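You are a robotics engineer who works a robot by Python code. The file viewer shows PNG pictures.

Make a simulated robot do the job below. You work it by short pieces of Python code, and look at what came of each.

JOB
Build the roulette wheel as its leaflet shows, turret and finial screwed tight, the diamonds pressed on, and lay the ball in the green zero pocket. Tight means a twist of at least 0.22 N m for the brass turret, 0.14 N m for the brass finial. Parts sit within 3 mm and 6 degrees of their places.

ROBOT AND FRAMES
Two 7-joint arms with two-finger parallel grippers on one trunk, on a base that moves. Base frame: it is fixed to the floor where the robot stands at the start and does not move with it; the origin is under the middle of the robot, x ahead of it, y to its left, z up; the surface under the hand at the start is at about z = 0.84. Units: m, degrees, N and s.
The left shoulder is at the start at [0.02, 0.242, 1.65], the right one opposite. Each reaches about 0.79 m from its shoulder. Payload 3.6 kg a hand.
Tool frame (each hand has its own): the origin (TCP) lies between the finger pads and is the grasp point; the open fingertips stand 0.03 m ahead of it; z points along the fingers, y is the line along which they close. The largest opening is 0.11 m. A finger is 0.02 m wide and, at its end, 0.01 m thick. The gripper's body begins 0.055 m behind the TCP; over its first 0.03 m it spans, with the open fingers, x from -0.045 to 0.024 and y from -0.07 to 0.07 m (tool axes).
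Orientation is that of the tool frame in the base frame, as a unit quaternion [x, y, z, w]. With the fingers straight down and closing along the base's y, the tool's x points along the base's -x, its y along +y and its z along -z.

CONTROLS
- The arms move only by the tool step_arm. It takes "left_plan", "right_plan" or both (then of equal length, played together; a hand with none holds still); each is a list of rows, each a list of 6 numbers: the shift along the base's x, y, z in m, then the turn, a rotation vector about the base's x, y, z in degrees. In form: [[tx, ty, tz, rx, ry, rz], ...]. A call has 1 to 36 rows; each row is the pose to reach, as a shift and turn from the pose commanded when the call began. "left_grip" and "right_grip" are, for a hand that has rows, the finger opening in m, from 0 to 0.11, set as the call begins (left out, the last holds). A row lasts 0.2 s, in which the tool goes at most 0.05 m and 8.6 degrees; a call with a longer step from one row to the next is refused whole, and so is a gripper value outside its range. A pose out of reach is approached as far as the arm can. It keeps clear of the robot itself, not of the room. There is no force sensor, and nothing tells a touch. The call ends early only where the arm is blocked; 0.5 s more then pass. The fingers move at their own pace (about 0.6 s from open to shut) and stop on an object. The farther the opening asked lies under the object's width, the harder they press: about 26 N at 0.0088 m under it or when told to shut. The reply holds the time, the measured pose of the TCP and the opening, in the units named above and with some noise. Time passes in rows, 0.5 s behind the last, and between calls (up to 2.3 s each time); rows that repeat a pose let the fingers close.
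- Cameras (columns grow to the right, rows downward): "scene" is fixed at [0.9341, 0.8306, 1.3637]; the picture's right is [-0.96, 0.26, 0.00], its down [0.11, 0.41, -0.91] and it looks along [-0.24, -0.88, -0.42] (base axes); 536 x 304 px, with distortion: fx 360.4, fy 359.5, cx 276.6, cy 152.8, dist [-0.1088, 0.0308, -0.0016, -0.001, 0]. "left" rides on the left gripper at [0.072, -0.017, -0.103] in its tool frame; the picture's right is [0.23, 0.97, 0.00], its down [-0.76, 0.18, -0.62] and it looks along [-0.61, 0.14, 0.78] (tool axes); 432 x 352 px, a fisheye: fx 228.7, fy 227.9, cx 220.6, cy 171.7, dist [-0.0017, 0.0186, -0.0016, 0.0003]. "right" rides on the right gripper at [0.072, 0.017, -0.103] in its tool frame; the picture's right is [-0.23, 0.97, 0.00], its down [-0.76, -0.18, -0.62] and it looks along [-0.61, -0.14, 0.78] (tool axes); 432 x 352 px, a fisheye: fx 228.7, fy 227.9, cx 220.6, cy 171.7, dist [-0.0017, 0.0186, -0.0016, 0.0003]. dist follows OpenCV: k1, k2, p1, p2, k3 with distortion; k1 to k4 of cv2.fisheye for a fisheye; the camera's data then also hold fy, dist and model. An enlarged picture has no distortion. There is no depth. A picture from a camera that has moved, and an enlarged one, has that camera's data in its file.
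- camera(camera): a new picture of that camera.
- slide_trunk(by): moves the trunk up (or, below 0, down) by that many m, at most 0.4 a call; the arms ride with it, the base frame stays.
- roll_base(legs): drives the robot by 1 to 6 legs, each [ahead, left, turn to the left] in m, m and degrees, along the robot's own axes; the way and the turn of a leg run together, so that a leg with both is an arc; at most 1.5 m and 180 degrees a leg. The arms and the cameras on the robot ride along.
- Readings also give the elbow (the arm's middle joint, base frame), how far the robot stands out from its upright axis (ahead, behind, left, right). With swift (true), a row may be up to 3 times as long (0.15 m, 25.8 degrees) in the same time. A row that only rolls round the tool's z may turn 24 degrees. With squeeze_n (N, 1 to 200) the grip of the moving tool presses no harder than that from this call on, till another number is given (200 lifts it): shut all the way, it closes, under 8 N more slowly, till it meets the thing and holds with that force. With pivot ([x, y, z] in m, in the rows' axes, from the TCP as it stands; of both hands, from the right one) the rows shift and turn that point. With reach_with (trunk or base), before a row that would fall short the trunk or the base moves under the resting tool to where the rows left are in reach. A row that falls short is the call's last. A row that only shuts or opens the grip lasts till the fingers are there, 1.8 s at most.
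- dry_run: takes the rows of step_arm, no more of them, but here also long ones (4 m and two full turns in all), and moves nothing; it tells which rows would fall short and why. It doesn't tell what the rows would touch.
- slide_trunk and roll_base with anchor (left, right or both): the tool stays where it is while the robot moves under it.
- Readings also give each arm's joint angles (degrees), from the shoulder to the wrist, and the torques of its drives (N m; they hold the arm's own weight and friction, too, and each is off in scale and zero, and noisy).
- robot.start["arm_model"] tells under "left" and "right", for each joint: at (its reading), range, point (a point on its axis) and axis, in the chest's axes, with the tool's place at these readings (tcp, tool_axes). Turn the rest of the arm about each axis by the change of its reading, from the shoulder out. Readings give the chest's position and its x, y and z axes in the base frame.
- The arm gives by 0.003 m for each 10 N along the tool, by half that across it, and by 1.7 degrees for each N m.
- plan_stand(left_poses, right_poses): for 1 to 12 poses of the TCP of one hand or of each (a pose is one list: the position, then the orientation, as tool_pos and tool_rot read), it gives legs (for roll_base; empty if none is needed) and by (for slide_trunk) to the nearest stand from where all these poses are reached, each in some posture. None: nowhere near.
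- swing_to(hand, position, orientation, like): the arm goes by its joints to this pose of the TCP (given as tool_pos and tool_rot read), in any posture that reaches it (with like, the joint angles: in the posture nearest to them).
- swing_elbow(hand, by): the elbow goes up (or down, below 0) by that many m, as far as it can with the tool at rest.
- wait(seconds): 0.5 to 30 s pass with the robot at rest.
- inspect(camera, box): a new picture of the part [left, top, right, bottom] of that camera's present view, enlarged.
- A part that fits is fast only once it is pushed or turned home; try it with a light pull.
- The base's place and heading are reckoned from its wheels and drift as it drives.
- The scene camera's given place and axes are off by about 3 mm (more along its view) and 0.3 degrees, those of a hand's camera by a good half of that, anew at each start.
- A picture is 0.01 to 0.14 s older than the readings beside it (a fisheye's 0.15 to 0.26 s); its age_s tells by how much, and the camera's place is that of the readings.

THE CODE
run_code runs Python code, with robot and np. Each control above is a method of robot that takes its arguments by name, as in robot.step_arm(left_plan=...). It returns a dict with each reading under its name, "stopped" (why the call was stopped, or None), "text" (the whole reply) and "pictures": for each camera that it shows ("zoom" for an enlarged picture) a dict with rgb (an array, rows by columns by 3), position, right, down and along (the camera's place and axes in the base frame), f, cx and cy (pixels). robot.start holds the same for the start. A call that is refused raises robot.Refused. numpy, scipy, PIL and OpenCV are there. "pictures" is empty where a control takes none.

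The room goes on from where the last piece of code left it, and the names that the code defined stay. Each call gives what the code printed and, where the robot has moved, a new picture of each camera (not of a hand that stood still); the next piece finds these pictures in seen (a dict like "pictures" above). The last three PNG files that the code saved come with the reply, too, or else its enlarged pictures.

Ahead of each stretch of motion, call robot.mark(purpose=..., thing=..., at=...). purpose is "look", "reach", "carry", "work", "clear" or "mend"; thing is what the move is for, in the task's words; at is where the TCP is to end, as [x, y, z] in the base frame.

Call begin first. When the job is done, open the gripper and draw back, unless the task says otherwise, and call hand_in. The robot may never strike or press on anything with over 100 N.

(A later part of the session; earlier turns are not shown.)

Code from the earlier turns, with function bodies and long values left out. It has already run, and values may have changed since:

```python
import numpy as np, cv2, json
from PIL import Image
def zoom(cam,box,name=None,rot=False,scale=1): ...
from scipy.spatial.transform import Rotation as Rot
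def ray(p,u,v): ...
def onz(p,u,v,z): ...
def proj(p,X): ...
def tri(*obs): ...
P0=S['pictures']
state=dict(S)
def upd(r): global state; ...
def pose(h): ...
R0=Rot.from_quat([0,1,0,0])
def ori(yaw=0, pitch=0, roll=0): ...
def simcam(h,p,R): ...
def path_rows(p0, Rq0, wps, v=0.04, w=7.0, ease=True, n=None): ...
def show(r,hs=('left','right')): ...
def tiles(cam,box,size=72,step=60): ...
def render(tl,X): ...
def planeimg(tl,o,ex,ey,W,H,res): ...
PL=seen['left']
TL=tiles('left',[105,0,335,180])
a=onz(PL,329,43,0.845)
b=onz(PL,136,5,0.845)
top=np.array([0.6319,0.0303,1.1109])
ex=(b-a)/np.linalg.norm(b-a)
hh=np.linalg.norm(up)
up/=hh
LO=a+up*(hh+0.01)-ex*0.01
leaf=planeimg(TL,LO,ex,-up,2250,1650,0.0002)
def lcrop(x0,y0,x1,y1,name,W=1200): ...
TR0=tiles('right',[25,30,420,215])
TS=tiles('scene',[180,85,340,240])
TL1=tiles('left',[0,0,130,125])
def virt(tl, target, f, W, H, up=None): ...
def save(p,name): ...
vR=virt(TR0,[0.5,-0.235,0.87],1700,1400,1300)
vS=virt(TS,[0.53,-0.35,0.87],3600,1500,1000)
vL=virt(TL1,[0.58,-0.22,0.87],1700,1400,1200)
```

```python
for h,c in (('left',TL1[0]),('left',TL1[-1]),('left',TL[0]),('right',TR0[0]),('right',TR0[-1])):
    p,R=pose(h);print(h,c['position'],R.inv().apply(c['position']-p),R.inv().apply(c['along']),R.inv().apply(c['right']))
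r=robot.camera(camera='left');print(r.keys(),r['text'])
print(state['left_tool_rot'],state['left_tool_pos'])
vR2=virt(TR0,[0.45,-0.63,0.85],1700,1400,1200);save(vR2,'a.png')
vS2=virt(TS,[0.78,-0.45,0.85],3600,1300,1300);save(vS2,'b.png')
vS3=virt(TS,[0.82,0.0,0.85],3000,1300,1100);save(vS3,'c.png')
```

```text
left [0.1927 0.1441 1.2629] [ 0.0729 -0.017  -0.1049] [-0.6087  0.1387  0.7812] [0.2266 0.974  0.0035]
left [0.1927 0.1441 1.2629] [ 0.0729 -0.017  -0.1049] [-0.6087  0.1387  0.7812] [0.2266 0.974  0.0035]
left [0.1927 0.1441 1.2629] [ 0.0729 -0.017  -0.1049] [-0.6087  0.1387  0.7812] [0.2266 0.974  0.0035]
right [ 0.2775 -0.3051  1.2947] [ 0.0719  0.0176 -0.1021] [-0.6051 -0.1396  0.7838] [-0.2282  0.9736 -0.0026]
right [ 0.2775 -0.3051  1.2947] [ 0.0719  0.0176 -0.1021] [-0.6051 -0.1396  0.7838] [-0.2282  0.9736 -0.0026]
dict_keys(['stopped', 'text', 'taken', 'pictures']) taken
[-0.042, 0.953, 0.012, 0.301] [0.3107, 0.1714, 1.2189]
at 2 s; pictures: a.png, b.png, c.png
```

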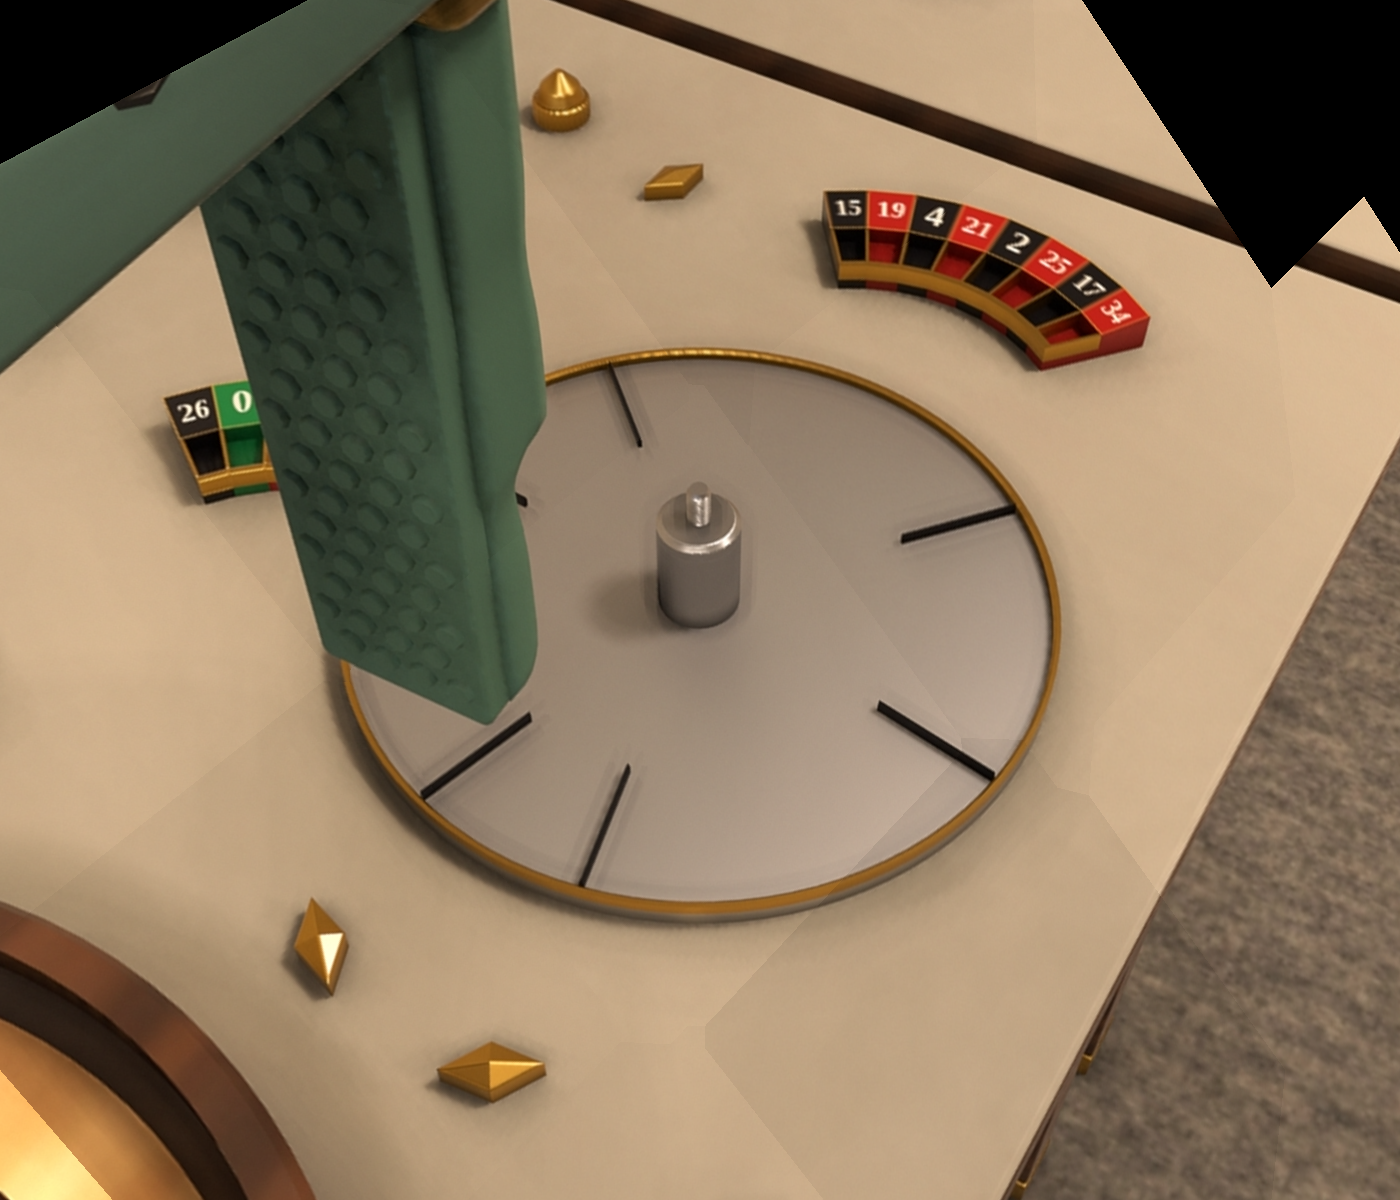

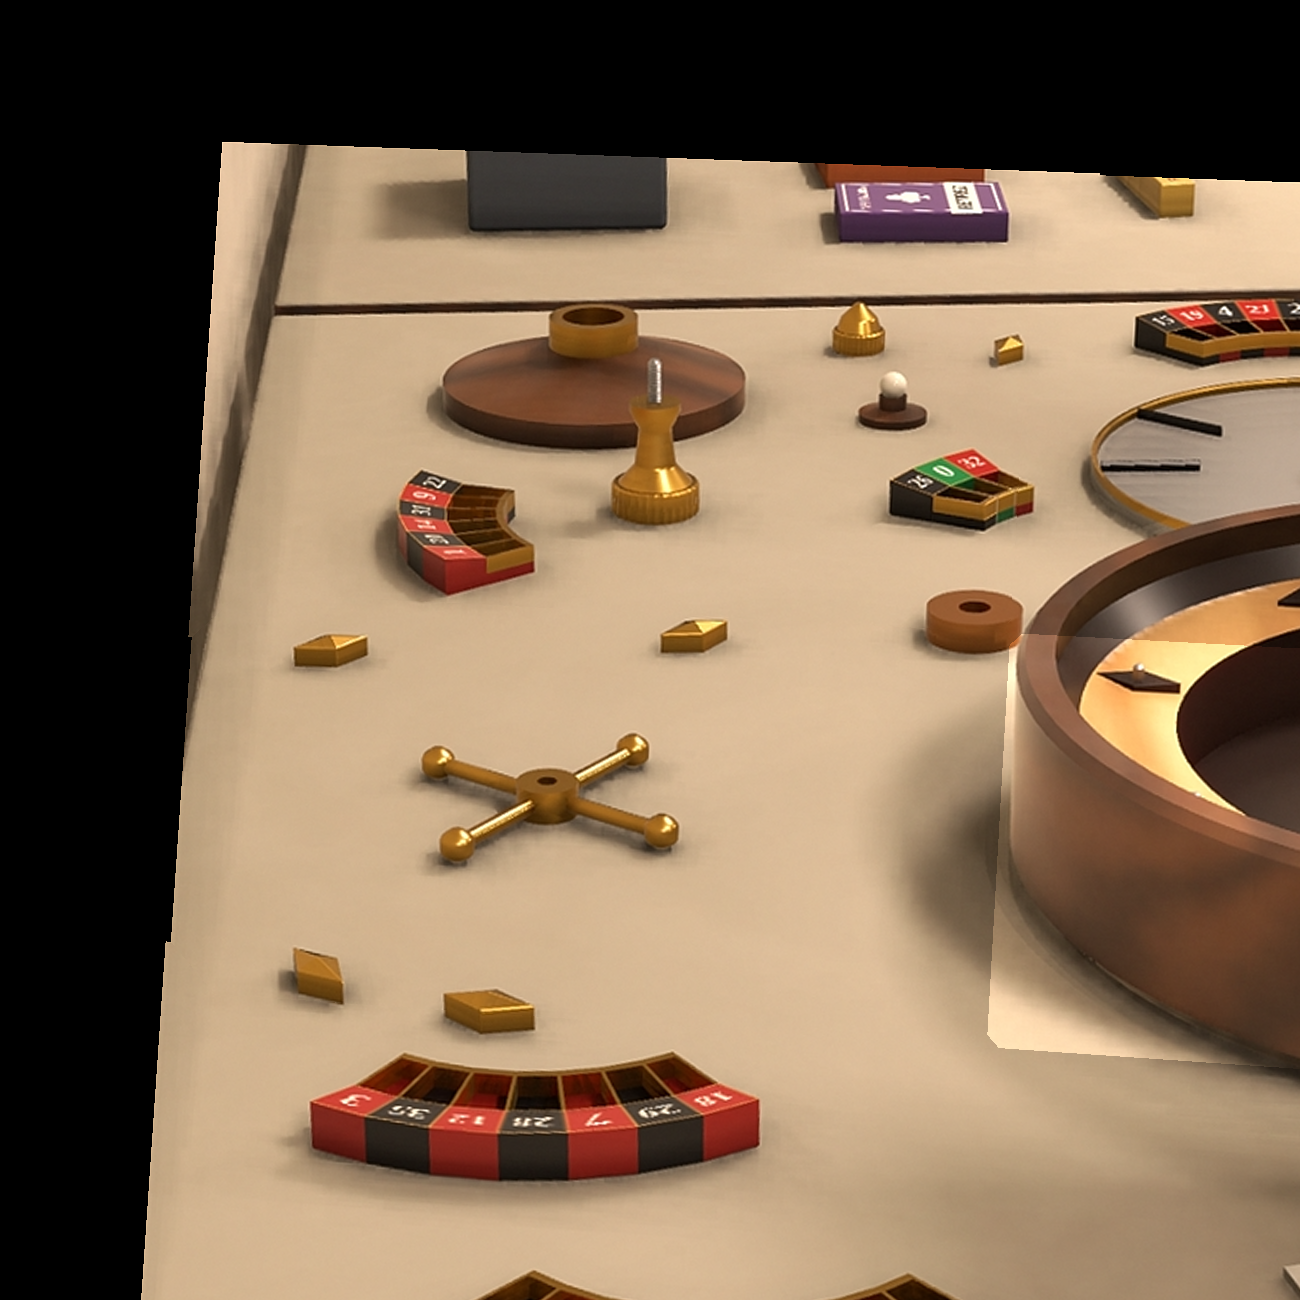

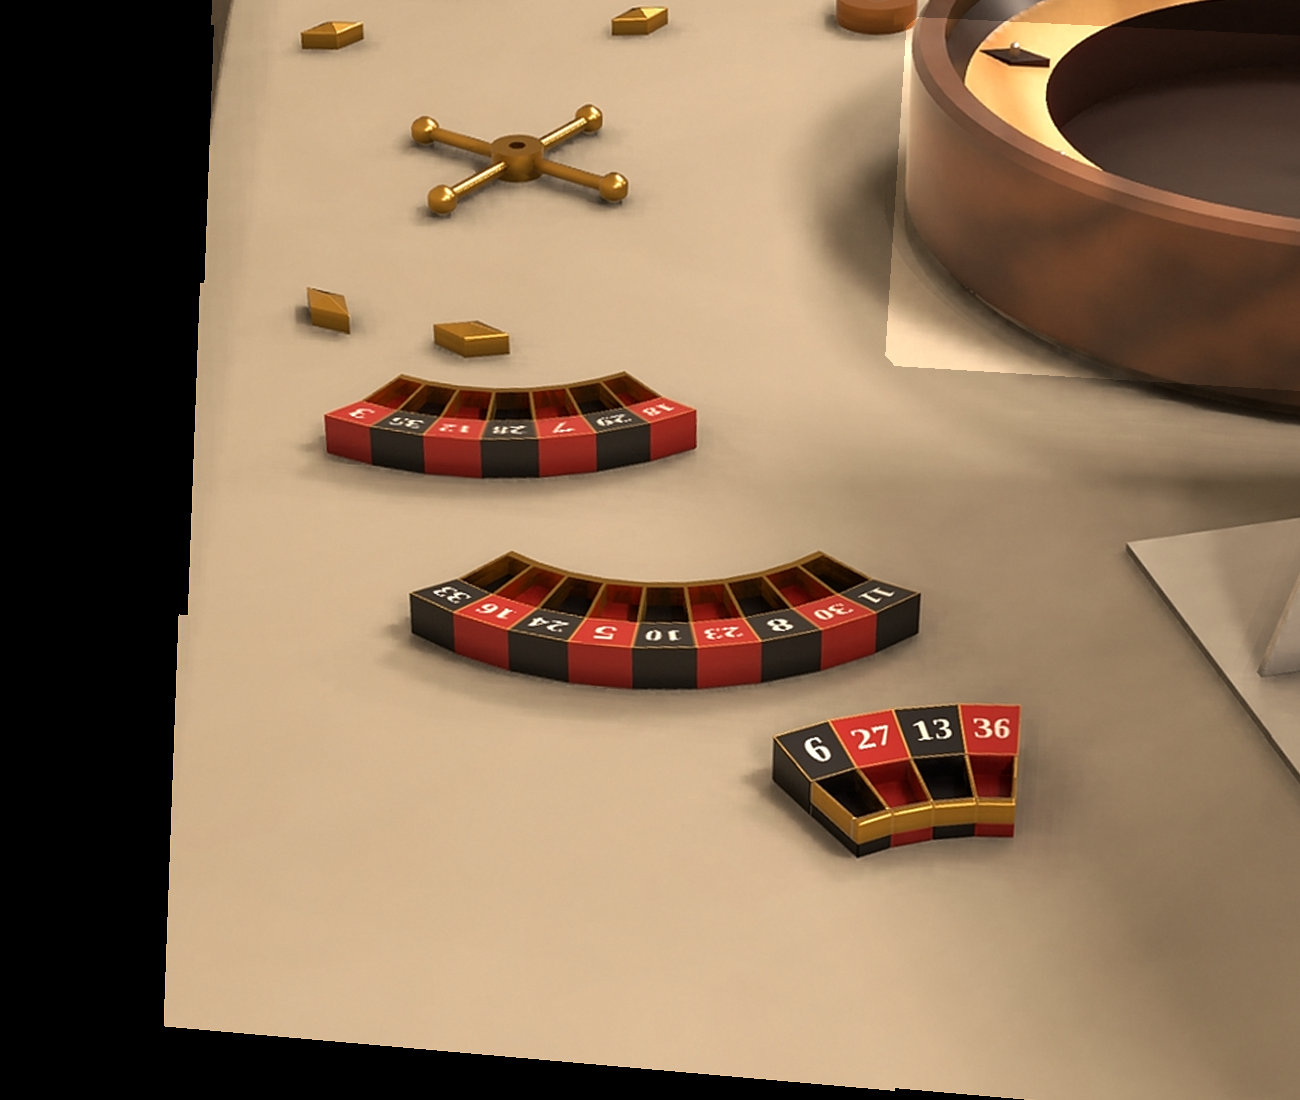

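```python
from scipy.optimize import least_squares
def camR(c): # reported camera rotation (cols: right, down, along)
    M=np.array([c['right'],c['down'],c['along']]).T
    U,_,Vt=np.linalg.svd(M);return U@Vt
def tag(v,tl,cam,stand=0):
    v['cam']=cam;v['Rc']=camR(tl[0]);v['stand']=stand;return v
tag(vR,TR0,'right');tag(vR2,TR0,'right');tag(vL,TL1,'left')
for v in(vS,vS2,vS3):tag(v,TS,'scene')
OBS=[]
def add(v,**k):
    for n,(u,w) in k.items(): OBS.append((n,v,u,w))
add(vR,p18=(710,179),p333=(1042,277),p288=(1232,556),p243=(1130,902),p198=(727,1073),p153=(317,911),p108=(201,566),spin=(717,546))
add(vL,p333=(706,379),p18=(489,464),p108=(621,821),p153=(984,853),p198=(1212,703),p243=(1172,515),p288=(964,397),spin=(822,553),tur=(975,68),cr=(468,279),b1=(478,243),b4=(371,289),b2=(566,292),b3=(458,339),s3a=(1085,224))
add(vS,p288=(697,420),p333=(534,514),p243=(976,393),spin=(940,515),stud=(742,189),fin=(229,170),s8a=(504,165),s8b=(789,145),s3a=(272,346))
add(vS2,cr=(547,780),b1=(437,761),b2=(633,748),b4=(457,843),b3=(661,829),tur=(655,360))
add(vR2,stud=(699,485),fin=(560,68),s8a=(824,191),s8b=(1149,317),s3a=(165,398))
DEL={c:np.zeros(6) for c in('scene','left','right')}
def cray(v,u,w,D=None):
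    D=D or DEL;o,d=ray(v,u,w);Rc=v['Rc'];dl=D[v['cam']]
    return o+Rc@dl[:3],Rc@Rot.from_rotvec(dl[3:]).apply(Rc.T@d)
def ctri(obs):
    A=np.zeros((3,3));b=np.zeros(3);rs=[]
    for p,u,v in obs:
        o,d=cray(p,u,v);M=np.eye(3)-np.outer(d,d);A+=M;b+=M@o;rs.append((o,M))
    X=np.linalg.solve(A,b)
    return X,[round(float(np.linalg.norm(M@(X-o))),4) for o,M in rs]
def cz(v,u,w,z):
    o,d=cray(v,u,w);return o+d*(z-o[2])/d[2]
names=sorted({o[0] for o in OBS})
def res(x):
    D={c:x[6*i:6*i+6] for i,c in enumerate(('scene','left','right'))};out=[];pts={}
    for n in names:
        rs=[cray(v,u,w,D) for m,v,u,w in OBS if m==n]
        Ms=[np.eye(3)-np.outer(d,d) for o,d in rs]
        X=np.linalg.solve(sum(Ms),sum(M@o for M,(o,d) in zip(Ms,rs)));pts[n]=X
        for M,(o,d) in zip(Ms,rs): out+=list(M@(X-o)/0.0004)
    for c,s,a in(('scene',0.003,0.3),('left',0.0017,0.17),('right',0.0017,0.17)):
        out+=list(D[c][:3]/s)+list(D[c][3:]/np.radians(a))
    pz=[pts[n][2] for n in names if n[0]=='p'];out+=list((np.array(pz)-np.mean(pz))/0.0003)
    res.pts=pts;return np.array(out)
sol=least_squares(res,np.zeros(18),x_scale=0.001)
res(sol.x);print(sol.cost)
for i,c in enumerate(('scene','left','right')): DEL[c]=sol.x[6*i:6*i+6];print(c,DEL[c][:3],np.degrees(DEL[c][3:]))
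for n in names: print(n,ctri([(v,u,w) for m,v,u,w in OBS if m==n]))
PT=dict(res.pts)
c=PT['spin']
for n in names:
    if n[0]=='p': d=PT[n]-c;print(n,np.hypot(*d[:2]).round(4),np.degrees(np.arctan2(d[1],d[0])).round(1))
```

```text
87.8539092983325
scene [-0.001  -0.0009 -0.0037] [-0.1462 -0.5824  0.4073]
left [-0.0034 -0.0018  0.0002] [1.5611 0.1269 0.5272]
right [ 0.0024 -0.0011 -0.0015] [-0.1162  0.0556 -0.1418]
b1 (array([ 0.8832, -0.3583,  0.8495]), [0.0008, 0.0008])
b2 (array([ 0.8117, -0.3604,  0.8484]), [0.0002, 0.0002])
b3 (array([ 0.8097, -0.2894,  0.8481]), [0.0004, 0.0004])
b4 (array([ 0.8803, -0.2869,  0.8486]), [0.0002, 0.0002])
cr (array([ 0.8462, -0.3238,  0.8544]), [0.0003, 0.0003])
fin (array([ 0.6436, -0.8576,  0.8657]), [0.0004, 0.0004])
p108 (array([ 0.4695, -0.0974,  0.8957]), [0.0002, 0.0002])
p153 (array([ 0.3872, -0.1683,  0.8952]), [0.0002, 0.0002])
p18 (array([ 0.6495, -0.1878,  0.8961]), [0.0003, 0.0003])
p198 (array([ 0.3794, -0.277 ,  0.8954]), [0.0003, 0.0003])
p243 (array([ 0.4506, -0.3596,  0.8955]), [0.0002, 0.0003, 0.0002])
p288 (array([ 0.5592, -0.3677,  0.8957]), [0.0001, 0.0003, 0.0002])
p333 (array([ 0.6415, -0.2966,  0.8961]), [0.0002, 0.0004, 0.0004])
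s3a (array([ 0.6715, -0.6163,  0.8563]), [0.0008, 0.0007, 0.0009])
s8a (array([ 0.5077, -0.8447,  0.857 ]), [0.0006, 0.0006])
s8b (array([ 0.3618, -0.8329,  0.8559]), [0.0002, 0.0002])
spin (array([ 0.5148, -0.2326,  0.9035]), [0.0005, 0.0009, 0.0007])
stud (array([ 0.4536, -0.6334,  0.8996]), [0.0007, 0.0007])
tur (array([ 0.7718, -0.6323,  0.9111]), [0.0005, 0.0005])
p108 0.1427 108.5
p153 0.1429 153.2
p18 0.142 18.4
p198 0.1425 -161.9
p243 0.1423 -116.8
p288 0.1422 -71.8
p333 0.1419 -26.8
at 2 s; pictures: none, as the robot has not moved
```

```python
c=robot.camera(camera='left')['pictures']['left']
print(c['position'],c['along'],c['age_s'],PL['position'],PL['along'],PL['age_s'])
print(np.abs(c['rgb'].astype(float)-PL['rgb']).mean())
def up(p,box,s=8):
    x0,y0,x1,y1=box
    return cv2.resize(p['rgb'][y0:y1,x0:x1],None,fx=s,fy=s,interpolation=cv2.INTER_CUBIC)
def overlay(p,box,pts,s=8):
    im=up(p,box,s).copy()
    for u,v in proj(p,pts):
        cv2.drawMarker(im,(int((u-box[0]+0.5)*s),int((v-box[1]+0.5)*s)),(0,255,255),cv2.MARKER_CROSS,14,1)
    return im
pts=np.array([PT[n] for n in names])
save(overlay(P0['left'],[0,30,170,200],pts,6),'a.png')
save(overlay(c,[0,0,140,125],pts,8),'b.png')
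save(overlay(P0['right'],[180,30,370,200],pts,6),'c.png')
for t in TL1: print(t['f'],t['cx'],t['cy'],t['rgb'].shape,t['along'])
```

```text
[0.1927 0.1441 1.2629] [ 0.9313  0.2201 -0.2903] 0.234 [0.1927 0.1441 1.2629] [ 0.9313  0.2201 -0.2903] 0.234
13.727057905443322
271.1 581.3 581.3 (432, 432, 3) [ 0.9313  0.2201 -0.2903]
526.1 834.7 475.3 (432, 432, 3) [ 0.9313  0.2201 -0.2903]
636.3 703.1 746.3 (432, 432, 3) [ 0.9313  0.2201 -0.2903]
835.7 776.1 555.6 (432, 432, 3) [ 0.9313  0.2201 -0.2903]
at 2 s; pictures: a.png, b.png, c.png
```

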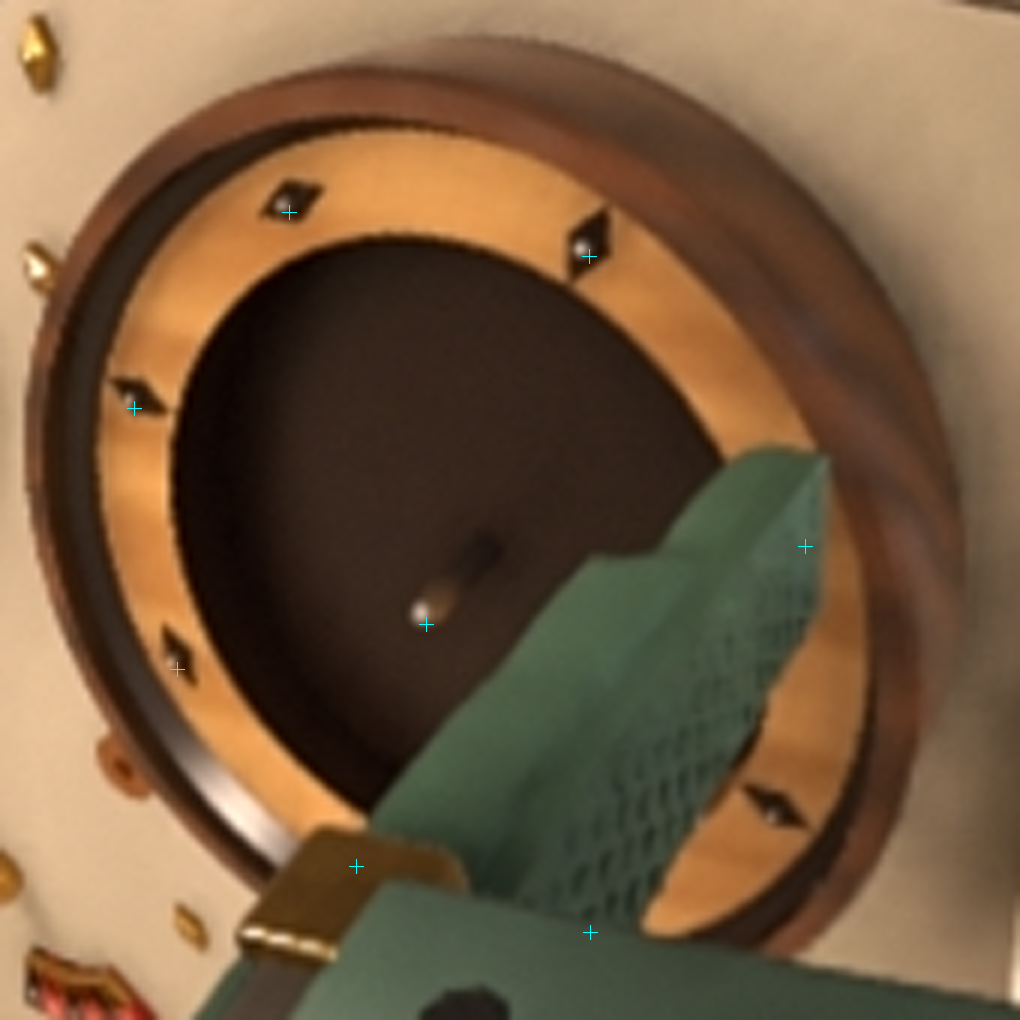

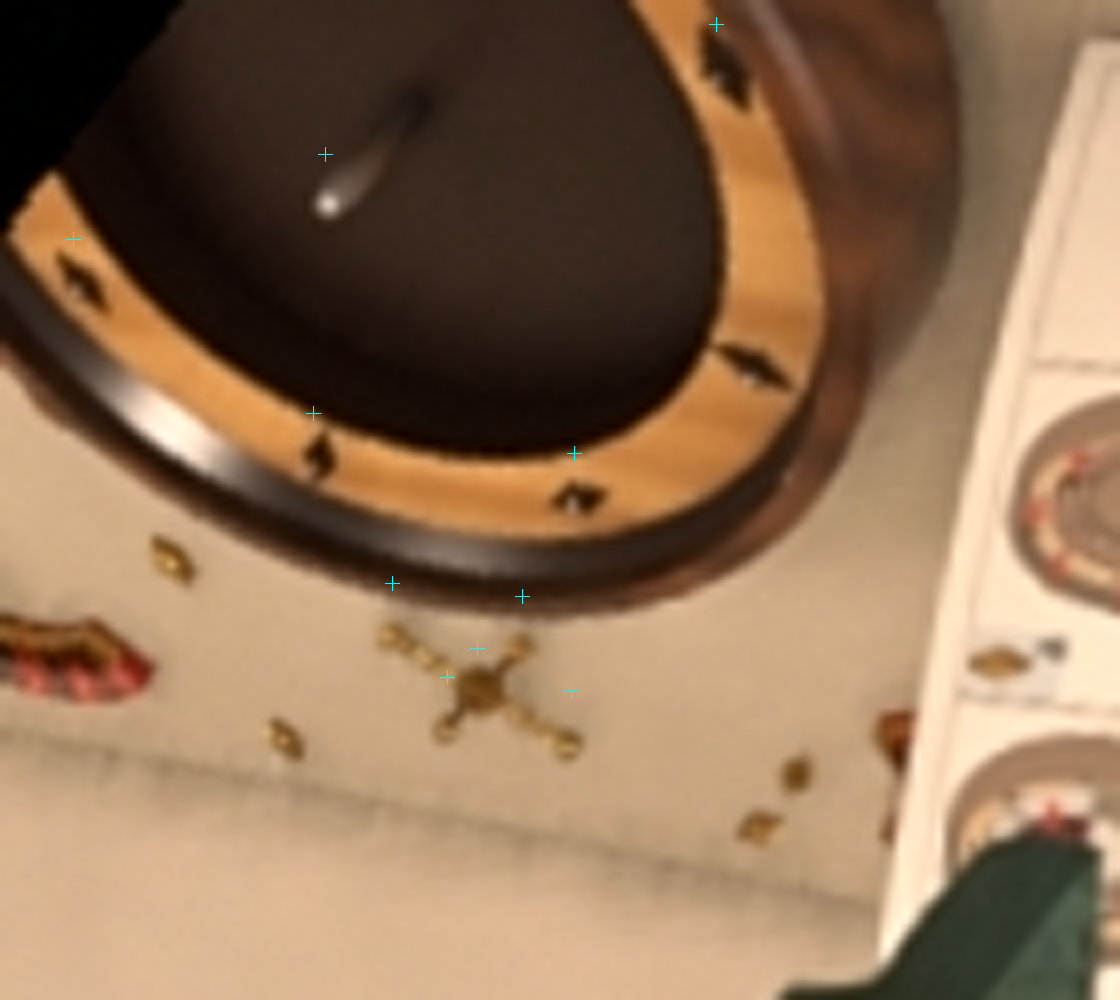

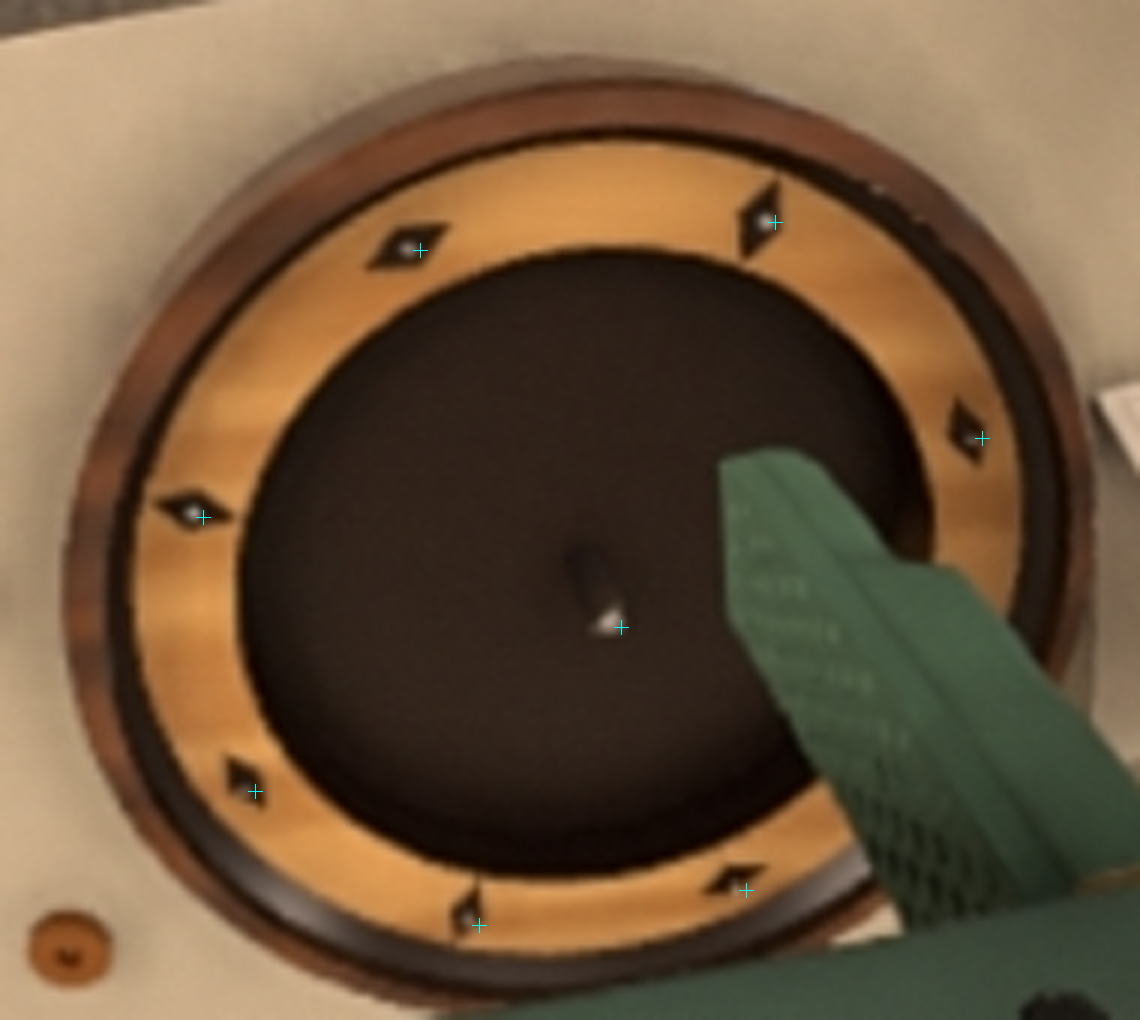

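```python
r=upd(robot.wait(seconds=0.5));show(r)
TL1=tiles('left',[0,0,130,125]);TR1=tiles('right',[250,100,300,150])
for h,c in (('left',TL1[0]),('right',TR1[0])):
    p,R=pose(h);print(h,c['position'],R.inv().apply(c['position']-p),R.inv().apply(c['along']),R.inv().apply(c['right']))
vL=tag(virt(TL1,[0.58,-0.22,0.87],1700,1400,1200),TL1,'left');save(vL,'a.png')
```

```text
t=2.3 stopped=None
 left p=[0.3109 0.171  1.2185] yaw=5.1 pitch=35.1 roll=-0.2 w=0.1101 j=[-10.5, 25.4, -37.3, 123.0, 13.0, -90.1, 77.5]
 right p=[ 0.3496 -0.3229  1.1925] yaw=0.0 pitch=-0.0 roll=-0.1 w=0.1102 j=[2.9, 23.6, -7.3, 99.5, 66.3, -122.4, 52.8]
left [0.193  0.1436 1.2626] [ 0.0728 -0.0171 -0.1049] [-0.6084  0.1396  0.7812] [0.2264 0.9741 0.0021]
right [ 0.2776 -0.305   1.2946] [ 0.072   0.0177 -0.1021] [-0.6051 -0.1398  0.7838] [-0.2281  0.9736 -0.0024]
at 2 s; pictures: scene, a.png
```

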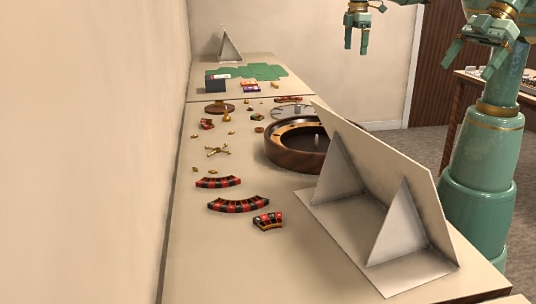

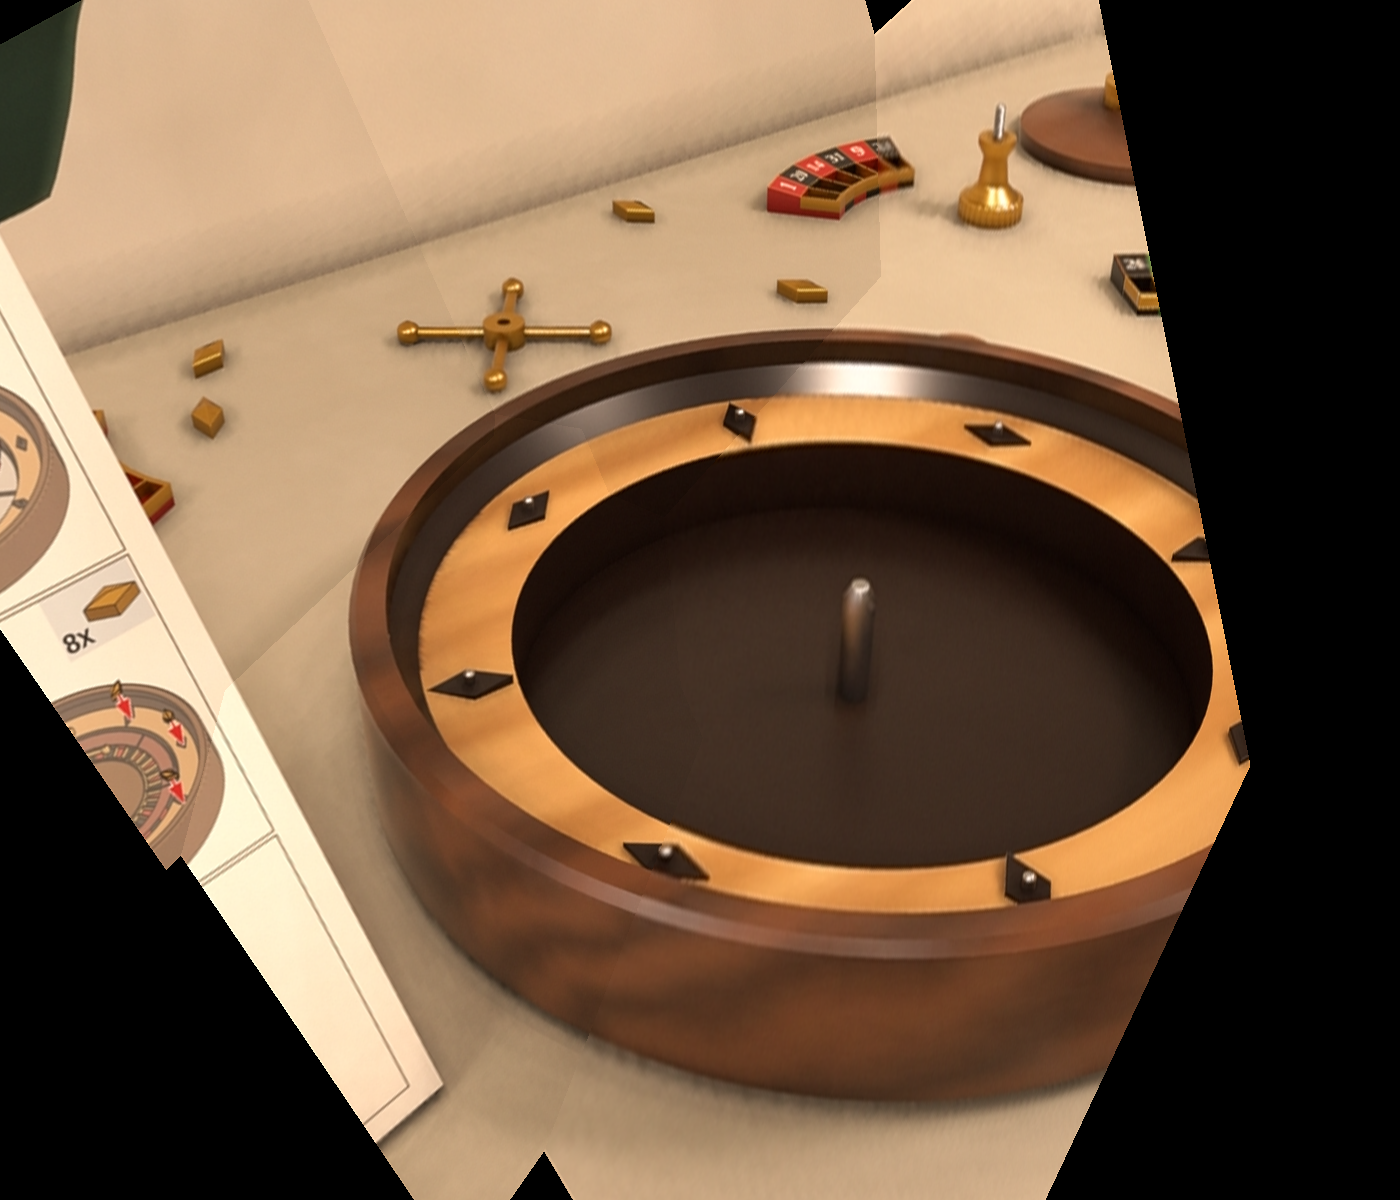

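```python
OBS=[o for o in OBS if o[1]['cam']!='left']
add(vL,p333=(740,413),p18=(529,501),p108=(666,851),p153=(1029,877),p288=(998,426),spin=(861,584),tur=(1002,104),cr=(503,321),b1=(513,287),b4=(408,332),b2=(600,331),b3=(496,380),s3a=(1115,256))
sol=least_squares(res,np.zeros(18),x_scale=0.001) if False else None
cnt={n:len({o[1]['cam'] for o in OBS if o[0]==n}) for n in {o[0] for o in OBS}}
names=sorted(n for n in cnt if cnt[n]>1)
sol=least_squares(res,np.zeros(18),x_scale=0.001)
res(sol.x);print(sol.cost)
for i,c in enumerate(('scene','left','right')): DEL[c]=sol.x[6*i:6*i+6];print(c,DEL[c][:3],np.degrees(DEL[c][3:]))
for n in names: print(n,ctri([(v,u,w) for m,v,u,w in OBS if m==n]))
PT=dict(res.pts)
c=PT['spin']
for n in names:
    if n[0]=='p': d=PT[n]-c;print(n,np.hypot(*d[:2]).round(4),np.degrees(np.arctan2(d[1],d[0])).round(1))
def atxy(v,u,w,xy):
    o,d=cray(v,u,w);t=((np.array(xy)-o[:2])@d[:2])/(d[:2]@d[:2]);return o+t*d
def circ(v,pts,cxy,z0):
    f=lambda x:[np.linalg.norm(cz(v,u,w,x[0])[:2]-cxy)-x[1] for u,w in pts]
    s=least_squares(f,[z0,0.1]);return s.x,np.abs(s.fun).max()
cb=c[:2]
print('apron inner',circ(vR,[(720,237),(1168,630),(730,1014),(266,610)],cb,0.88))
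print('apron outer',circ(vR,[(720,151),(1295,640),(730,1147),(143,640)],cb,0.89))
print('rim inner',circ(vR,[(1355,650),(730,1165),(82,640),(640,80)],cb,0.9))
print('rim outer',circ(vR,[(730,1230),(38,640),(620,60)],cb,0.9))
print('floor far edge',cz(vR,720,306,0.85),cz(vR,720,306,0.855))
print('spindle foot',atxy(vS,937,648,cb),atxy(vR,715,640,cb))
cr=PT['stud'][:2]
print('rotor lip outer top',circ(vR2,[(700,348),(1061,625),(700,914),(342,665)],cr,0.85))
print('rotor lip inner top',circ(vR2,[(700,354),(1052,625),(700,902),(351,665)],cr,0.85))
print('hub top',atxy(vS,742,219,cr),'hub foot',atxy(vS,743,301,cr),'dia',63/3600*np.linalg.norm(PT['stud']-vS['position']))
print('spindle dia',36/3600*np.linalg.norm(c-vS['position']))
print('turret foot',atxy(vS2,655,505,PT['tur'][:2]),'cross bottom',atxy(vS2,547,808,PT['cr'][:2]))
```

```text
19.039441103889487
scene [-0.0019 -0.0018  0.0002] [-0.1538 -0.4742  0.1659]
left [ 0.0001 -0.0003  0.0008] [-0.0216 -0.0149  0.1013]
right [-0.     -0.0009 -0.0008] [ 0.0157  0.068  -0.1173]
b1 (array([ 0.8806, -0.3617,  0.8469]), [0.0003, 0.0003])
b2 (array([ 0.8093, -0.3631,  0.8471]), [0.0001, 0.0001])
b3 (array([ 0.8072, -0.2931,  0.8462]), [0.0004, 0.0004])
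b4 (array([ 0.8779, -0.2901,  0.8467]), [0.0001, 0.0001])
cr (array([ 0.8438, -0.3266,  0.8526]), [0.0002, 0.0002])
fin (array([ 0.6418, -0.8585,  0.8648]), [0.0005, 0.0005])
p108 (array([ 0.4684, -0.0999,  0.8958]), [0.0001, 0.0001])
p153 (array([ 0.3863, -0.1708,  0.8959]), [0.0001, 0.0001])
p18 (array([ 0.6475, -0.1903,  0.8959]), [0.0, 0.0])
p243 (array([ 0.4491, -0.3615,  0.8962]), [0.0001, 0.0001])
p288 (array([ 0.5575, -0.3696,  0.8958]), [0.0001, 0.0, 0.0001])
p333 (array([ 0.6398, -0.2986,  0.8959]), [0.0, 0.0002, 0.0003])
s3a (array([ 0.6693, -0.6181,  0.8553]), [0.0007, 0.0004, 0.0004])
s8a (array([ 0.5061, -0.8452,  0.8567]), [0.0006, 0.0006])
s8b (array([ 0.3606, -0.833 ,  0.8564]), [0.0002, 0.0002])
spin (array([ 0.5131, -0.2349,  0.9036]), [0.0003, 0.0005, 0.0007])
stud (array([ 0.4522, -0.6344,  0.8997]), [0.0007, 0.0007])
tur (array([ 0.7696, -0.6354,  0.9092]), [0.0004, 0.0004])
p108 0.1422 108.3
p153 0.1421 153.2
p18 0.1415 18.3
p243 0.1419 -116.8
p288 0.1419 -71.8
p333 0.1418 -26.7
apron inner (array([0.8875, 0.1251]), np.float64(0.0003866253075702486))
apron outer (array([0.8916, 0.1579]), np.float64(0.0002756118405394248))
rim inner (array([0.9144, 0.1668]), np.float64(0.0001318125830113981))
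rim outer (array([0.9114, 0.1795]), np.float64(0.0006188782632329248))
floor far edge [ 0.6365 -0.1976  0.85  ] [ 0.6324 -0.1988  0.855 ]
spindle foot [ 0.5135 -0.235   0.8532] [ 0.513  -0.2345  0.851 ]
rotor lip outer top (array([0.8473, 0.1233]), np.float64(0.0008381937221462882))
rotor lip inner top (array([0.8476, 0.1199]), np.float64(0.0003415131022742046))
hub top [ 0.4518 -0.6343  0.8853] hub foot [ 0.4516 -0.6343  0.8467] dia 0.028184627713031513
spindle dia 0.01234558624257412
turret foot [ 0.7699 -0.6355  0.8431] cross bottom [ 0.8439 -0.3266  0.8417]
at 2 s; pictures: none, as the robot has not moved
```

```python
ZT=0.841
ob=cz(vS3,773,779,ZT);ib=cz(vS3,858,857,ZT);ib2=cz(vS3,1013,836,ZT)
print(ob,ib,ib2,'radial',np.linalg.norm(ob-ib),'inner chord',np.linalg.norm(ib-ib2))
print('outer h',atxy(vS3,773,735,ob[:2])[2]-ZT,'inner h',atxy(vS3,858,820,ib[:2])[2]-ZT,'floor h',atxy(vS3,858,844,ib[:2])[2]-ZT)
m=cz(vS3,812,780,ZT+0.0125);print('boundary',m,np.linalg.norm((m-ob)[:2]))
a=cz(vS3,411,632,ZT);b=cz(vS3,919,631,ZT);mm=cz(vS3,665,689,ZT);print('seg9 chord',np.linalg.norm(a-b),a,b,mm)
z=zoom('scene',[245,205,295,240],'a.png',scale=2)
z=zoom('scene',[335,10,385,62],'b.png',scale=2)
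z=zoom('scene',[435,30,500,85],'c.png',scale=2)
# finger pad outline in the tool frame (right hand), on the pad plane y=+-0.055
def tool_from_cam(c,h):
    sg=1 if h=='left' else -1
    al=np.array([-0.606,0.1415*sg,0.7827]);al/=np.linalg.norm(al)
    rt=np.array([0.2273*sg,0.9738,0]);rt-=al*(rt@al);rt/=np.linalg.norm(rt);dn=np.cross(al,rt)
    Rt=camR(c)@np.array([rt,dn,al])
    return np.array(c['position'])-Rt@np.array([0.072,-0.017*sg,-0.103]),Rot.from_matrix(Rt)
tp,tR=tool_from_cam(TR0[0],'right');print(tp,(tR*R0.inv()).as_euler('ZYX',degrees=True))
def on_tool_y(v,u,w,y,tp,tR):
    o,d=cray(v,u,w);o=tR.inv().apply(o-tp);d=tR.inv().apply(d);return o+d*(y-o[1])/d[1]
for u,w in [(506,669),(580,490),(532,42),(360,10)]: print('L finger',on_tool_y(vR,u,w,0.055,tp,tR))
for u,w in [(489,723),(325,650),(203,205),(395,110)]: print('R finger',on_tool_y(vR2,u,w,-0.055,tp,tR))
```

```text
[0.809  0.1174 0.841 ] [0.7912 0.1581 0.841 ] [0.7451 0.1545 0.841 ] radial 0.044430287848114015 inner chord 0.04624644950743464
outer h 0.015919014817234345 inner h 0.01311964831649337 floor h 0.004633572642843586
boundary [0.801  0.1364 0.8535] 0.02065925952685327
seg9 chord 0.16224547001837425 [0.9105 0.0227 0.841 ] [0.7497 0.0448 0.841 ] [0.8344 0.066  0.841 ]
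[ 0.3494 -0.3221  1.1916] [-0.0469  0.0616  0.0568]
L finger [0.0106 0.055  0.0298]
L finger [-0.009   0.055   0.0293]
L finger [-0.009   0.055  -0.0235]
L finger [ 0.0114  0.055  -0.0428]
R finger [ 0.0122 -0.055   0.0264]
R finger [-0.0066 -0.055   0.0267]
R finger [-0.0066 -0.055  -0.026 ]
R finger [ 0.0127 -0.055  -0.0402]
at 2 s; pictures: a.png, b.png, c.png
```

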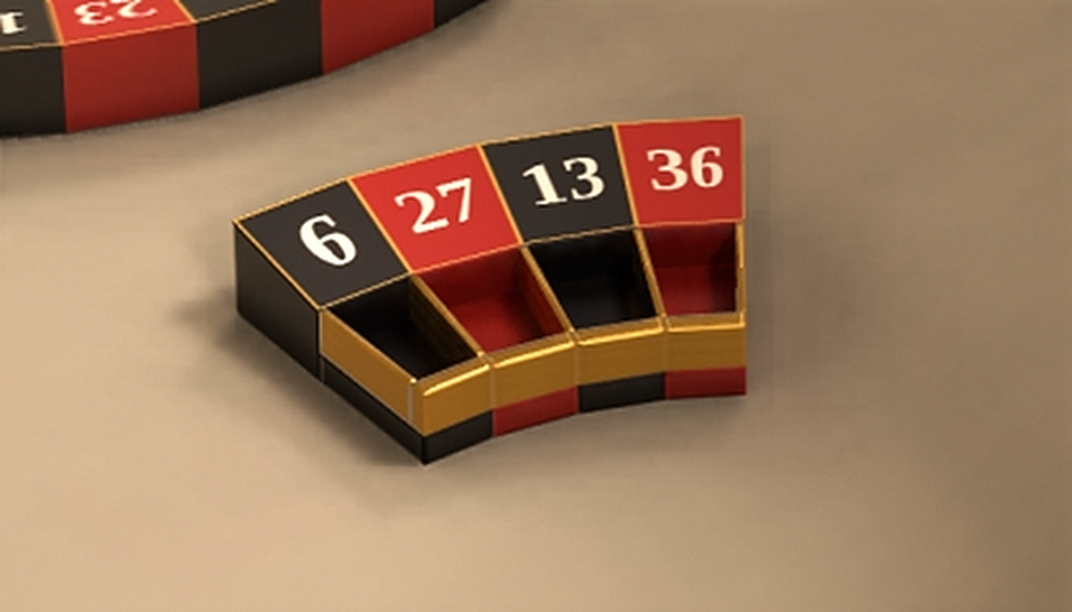

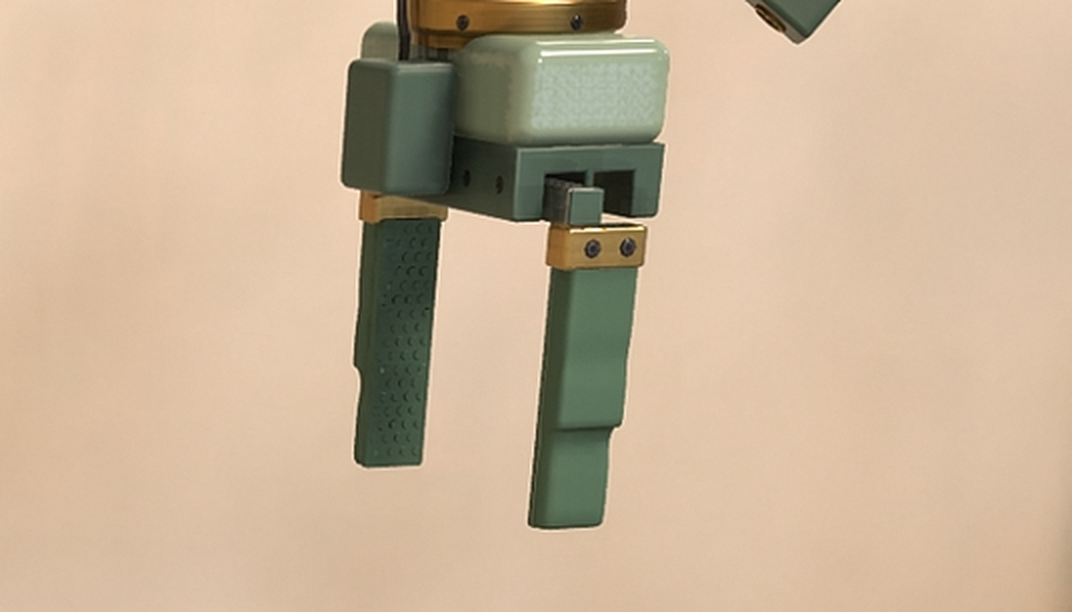

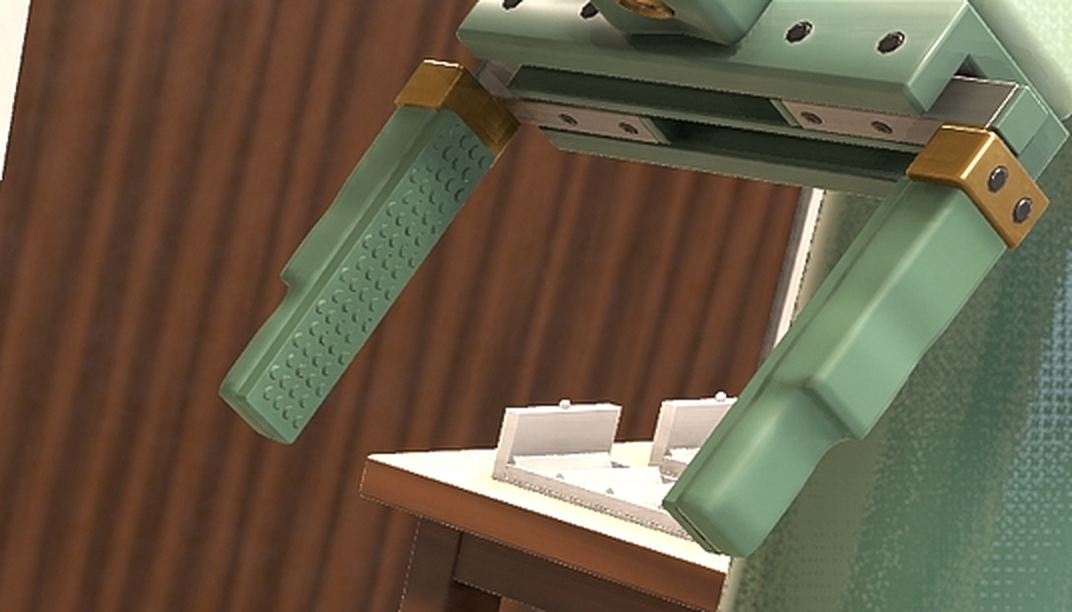

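```python
TS2=tiles('scene',[400,0,536,304])
vC=tag(virt(TS2,[0,0,0.95],1300,900,1400),TS2,'scene');save(vC,'a.png')
TR2=tiles('right',[0,0,432,70])
save(virt(TR2,[0.25,-0.35,0.5],600,1500,700,up=[1,0,0]),'b.png')
save(up(P0['left'],[0,0,432,130],3),'c.png')
```

```text
at 2 s; pictures: a.png, b.png, c.png
```

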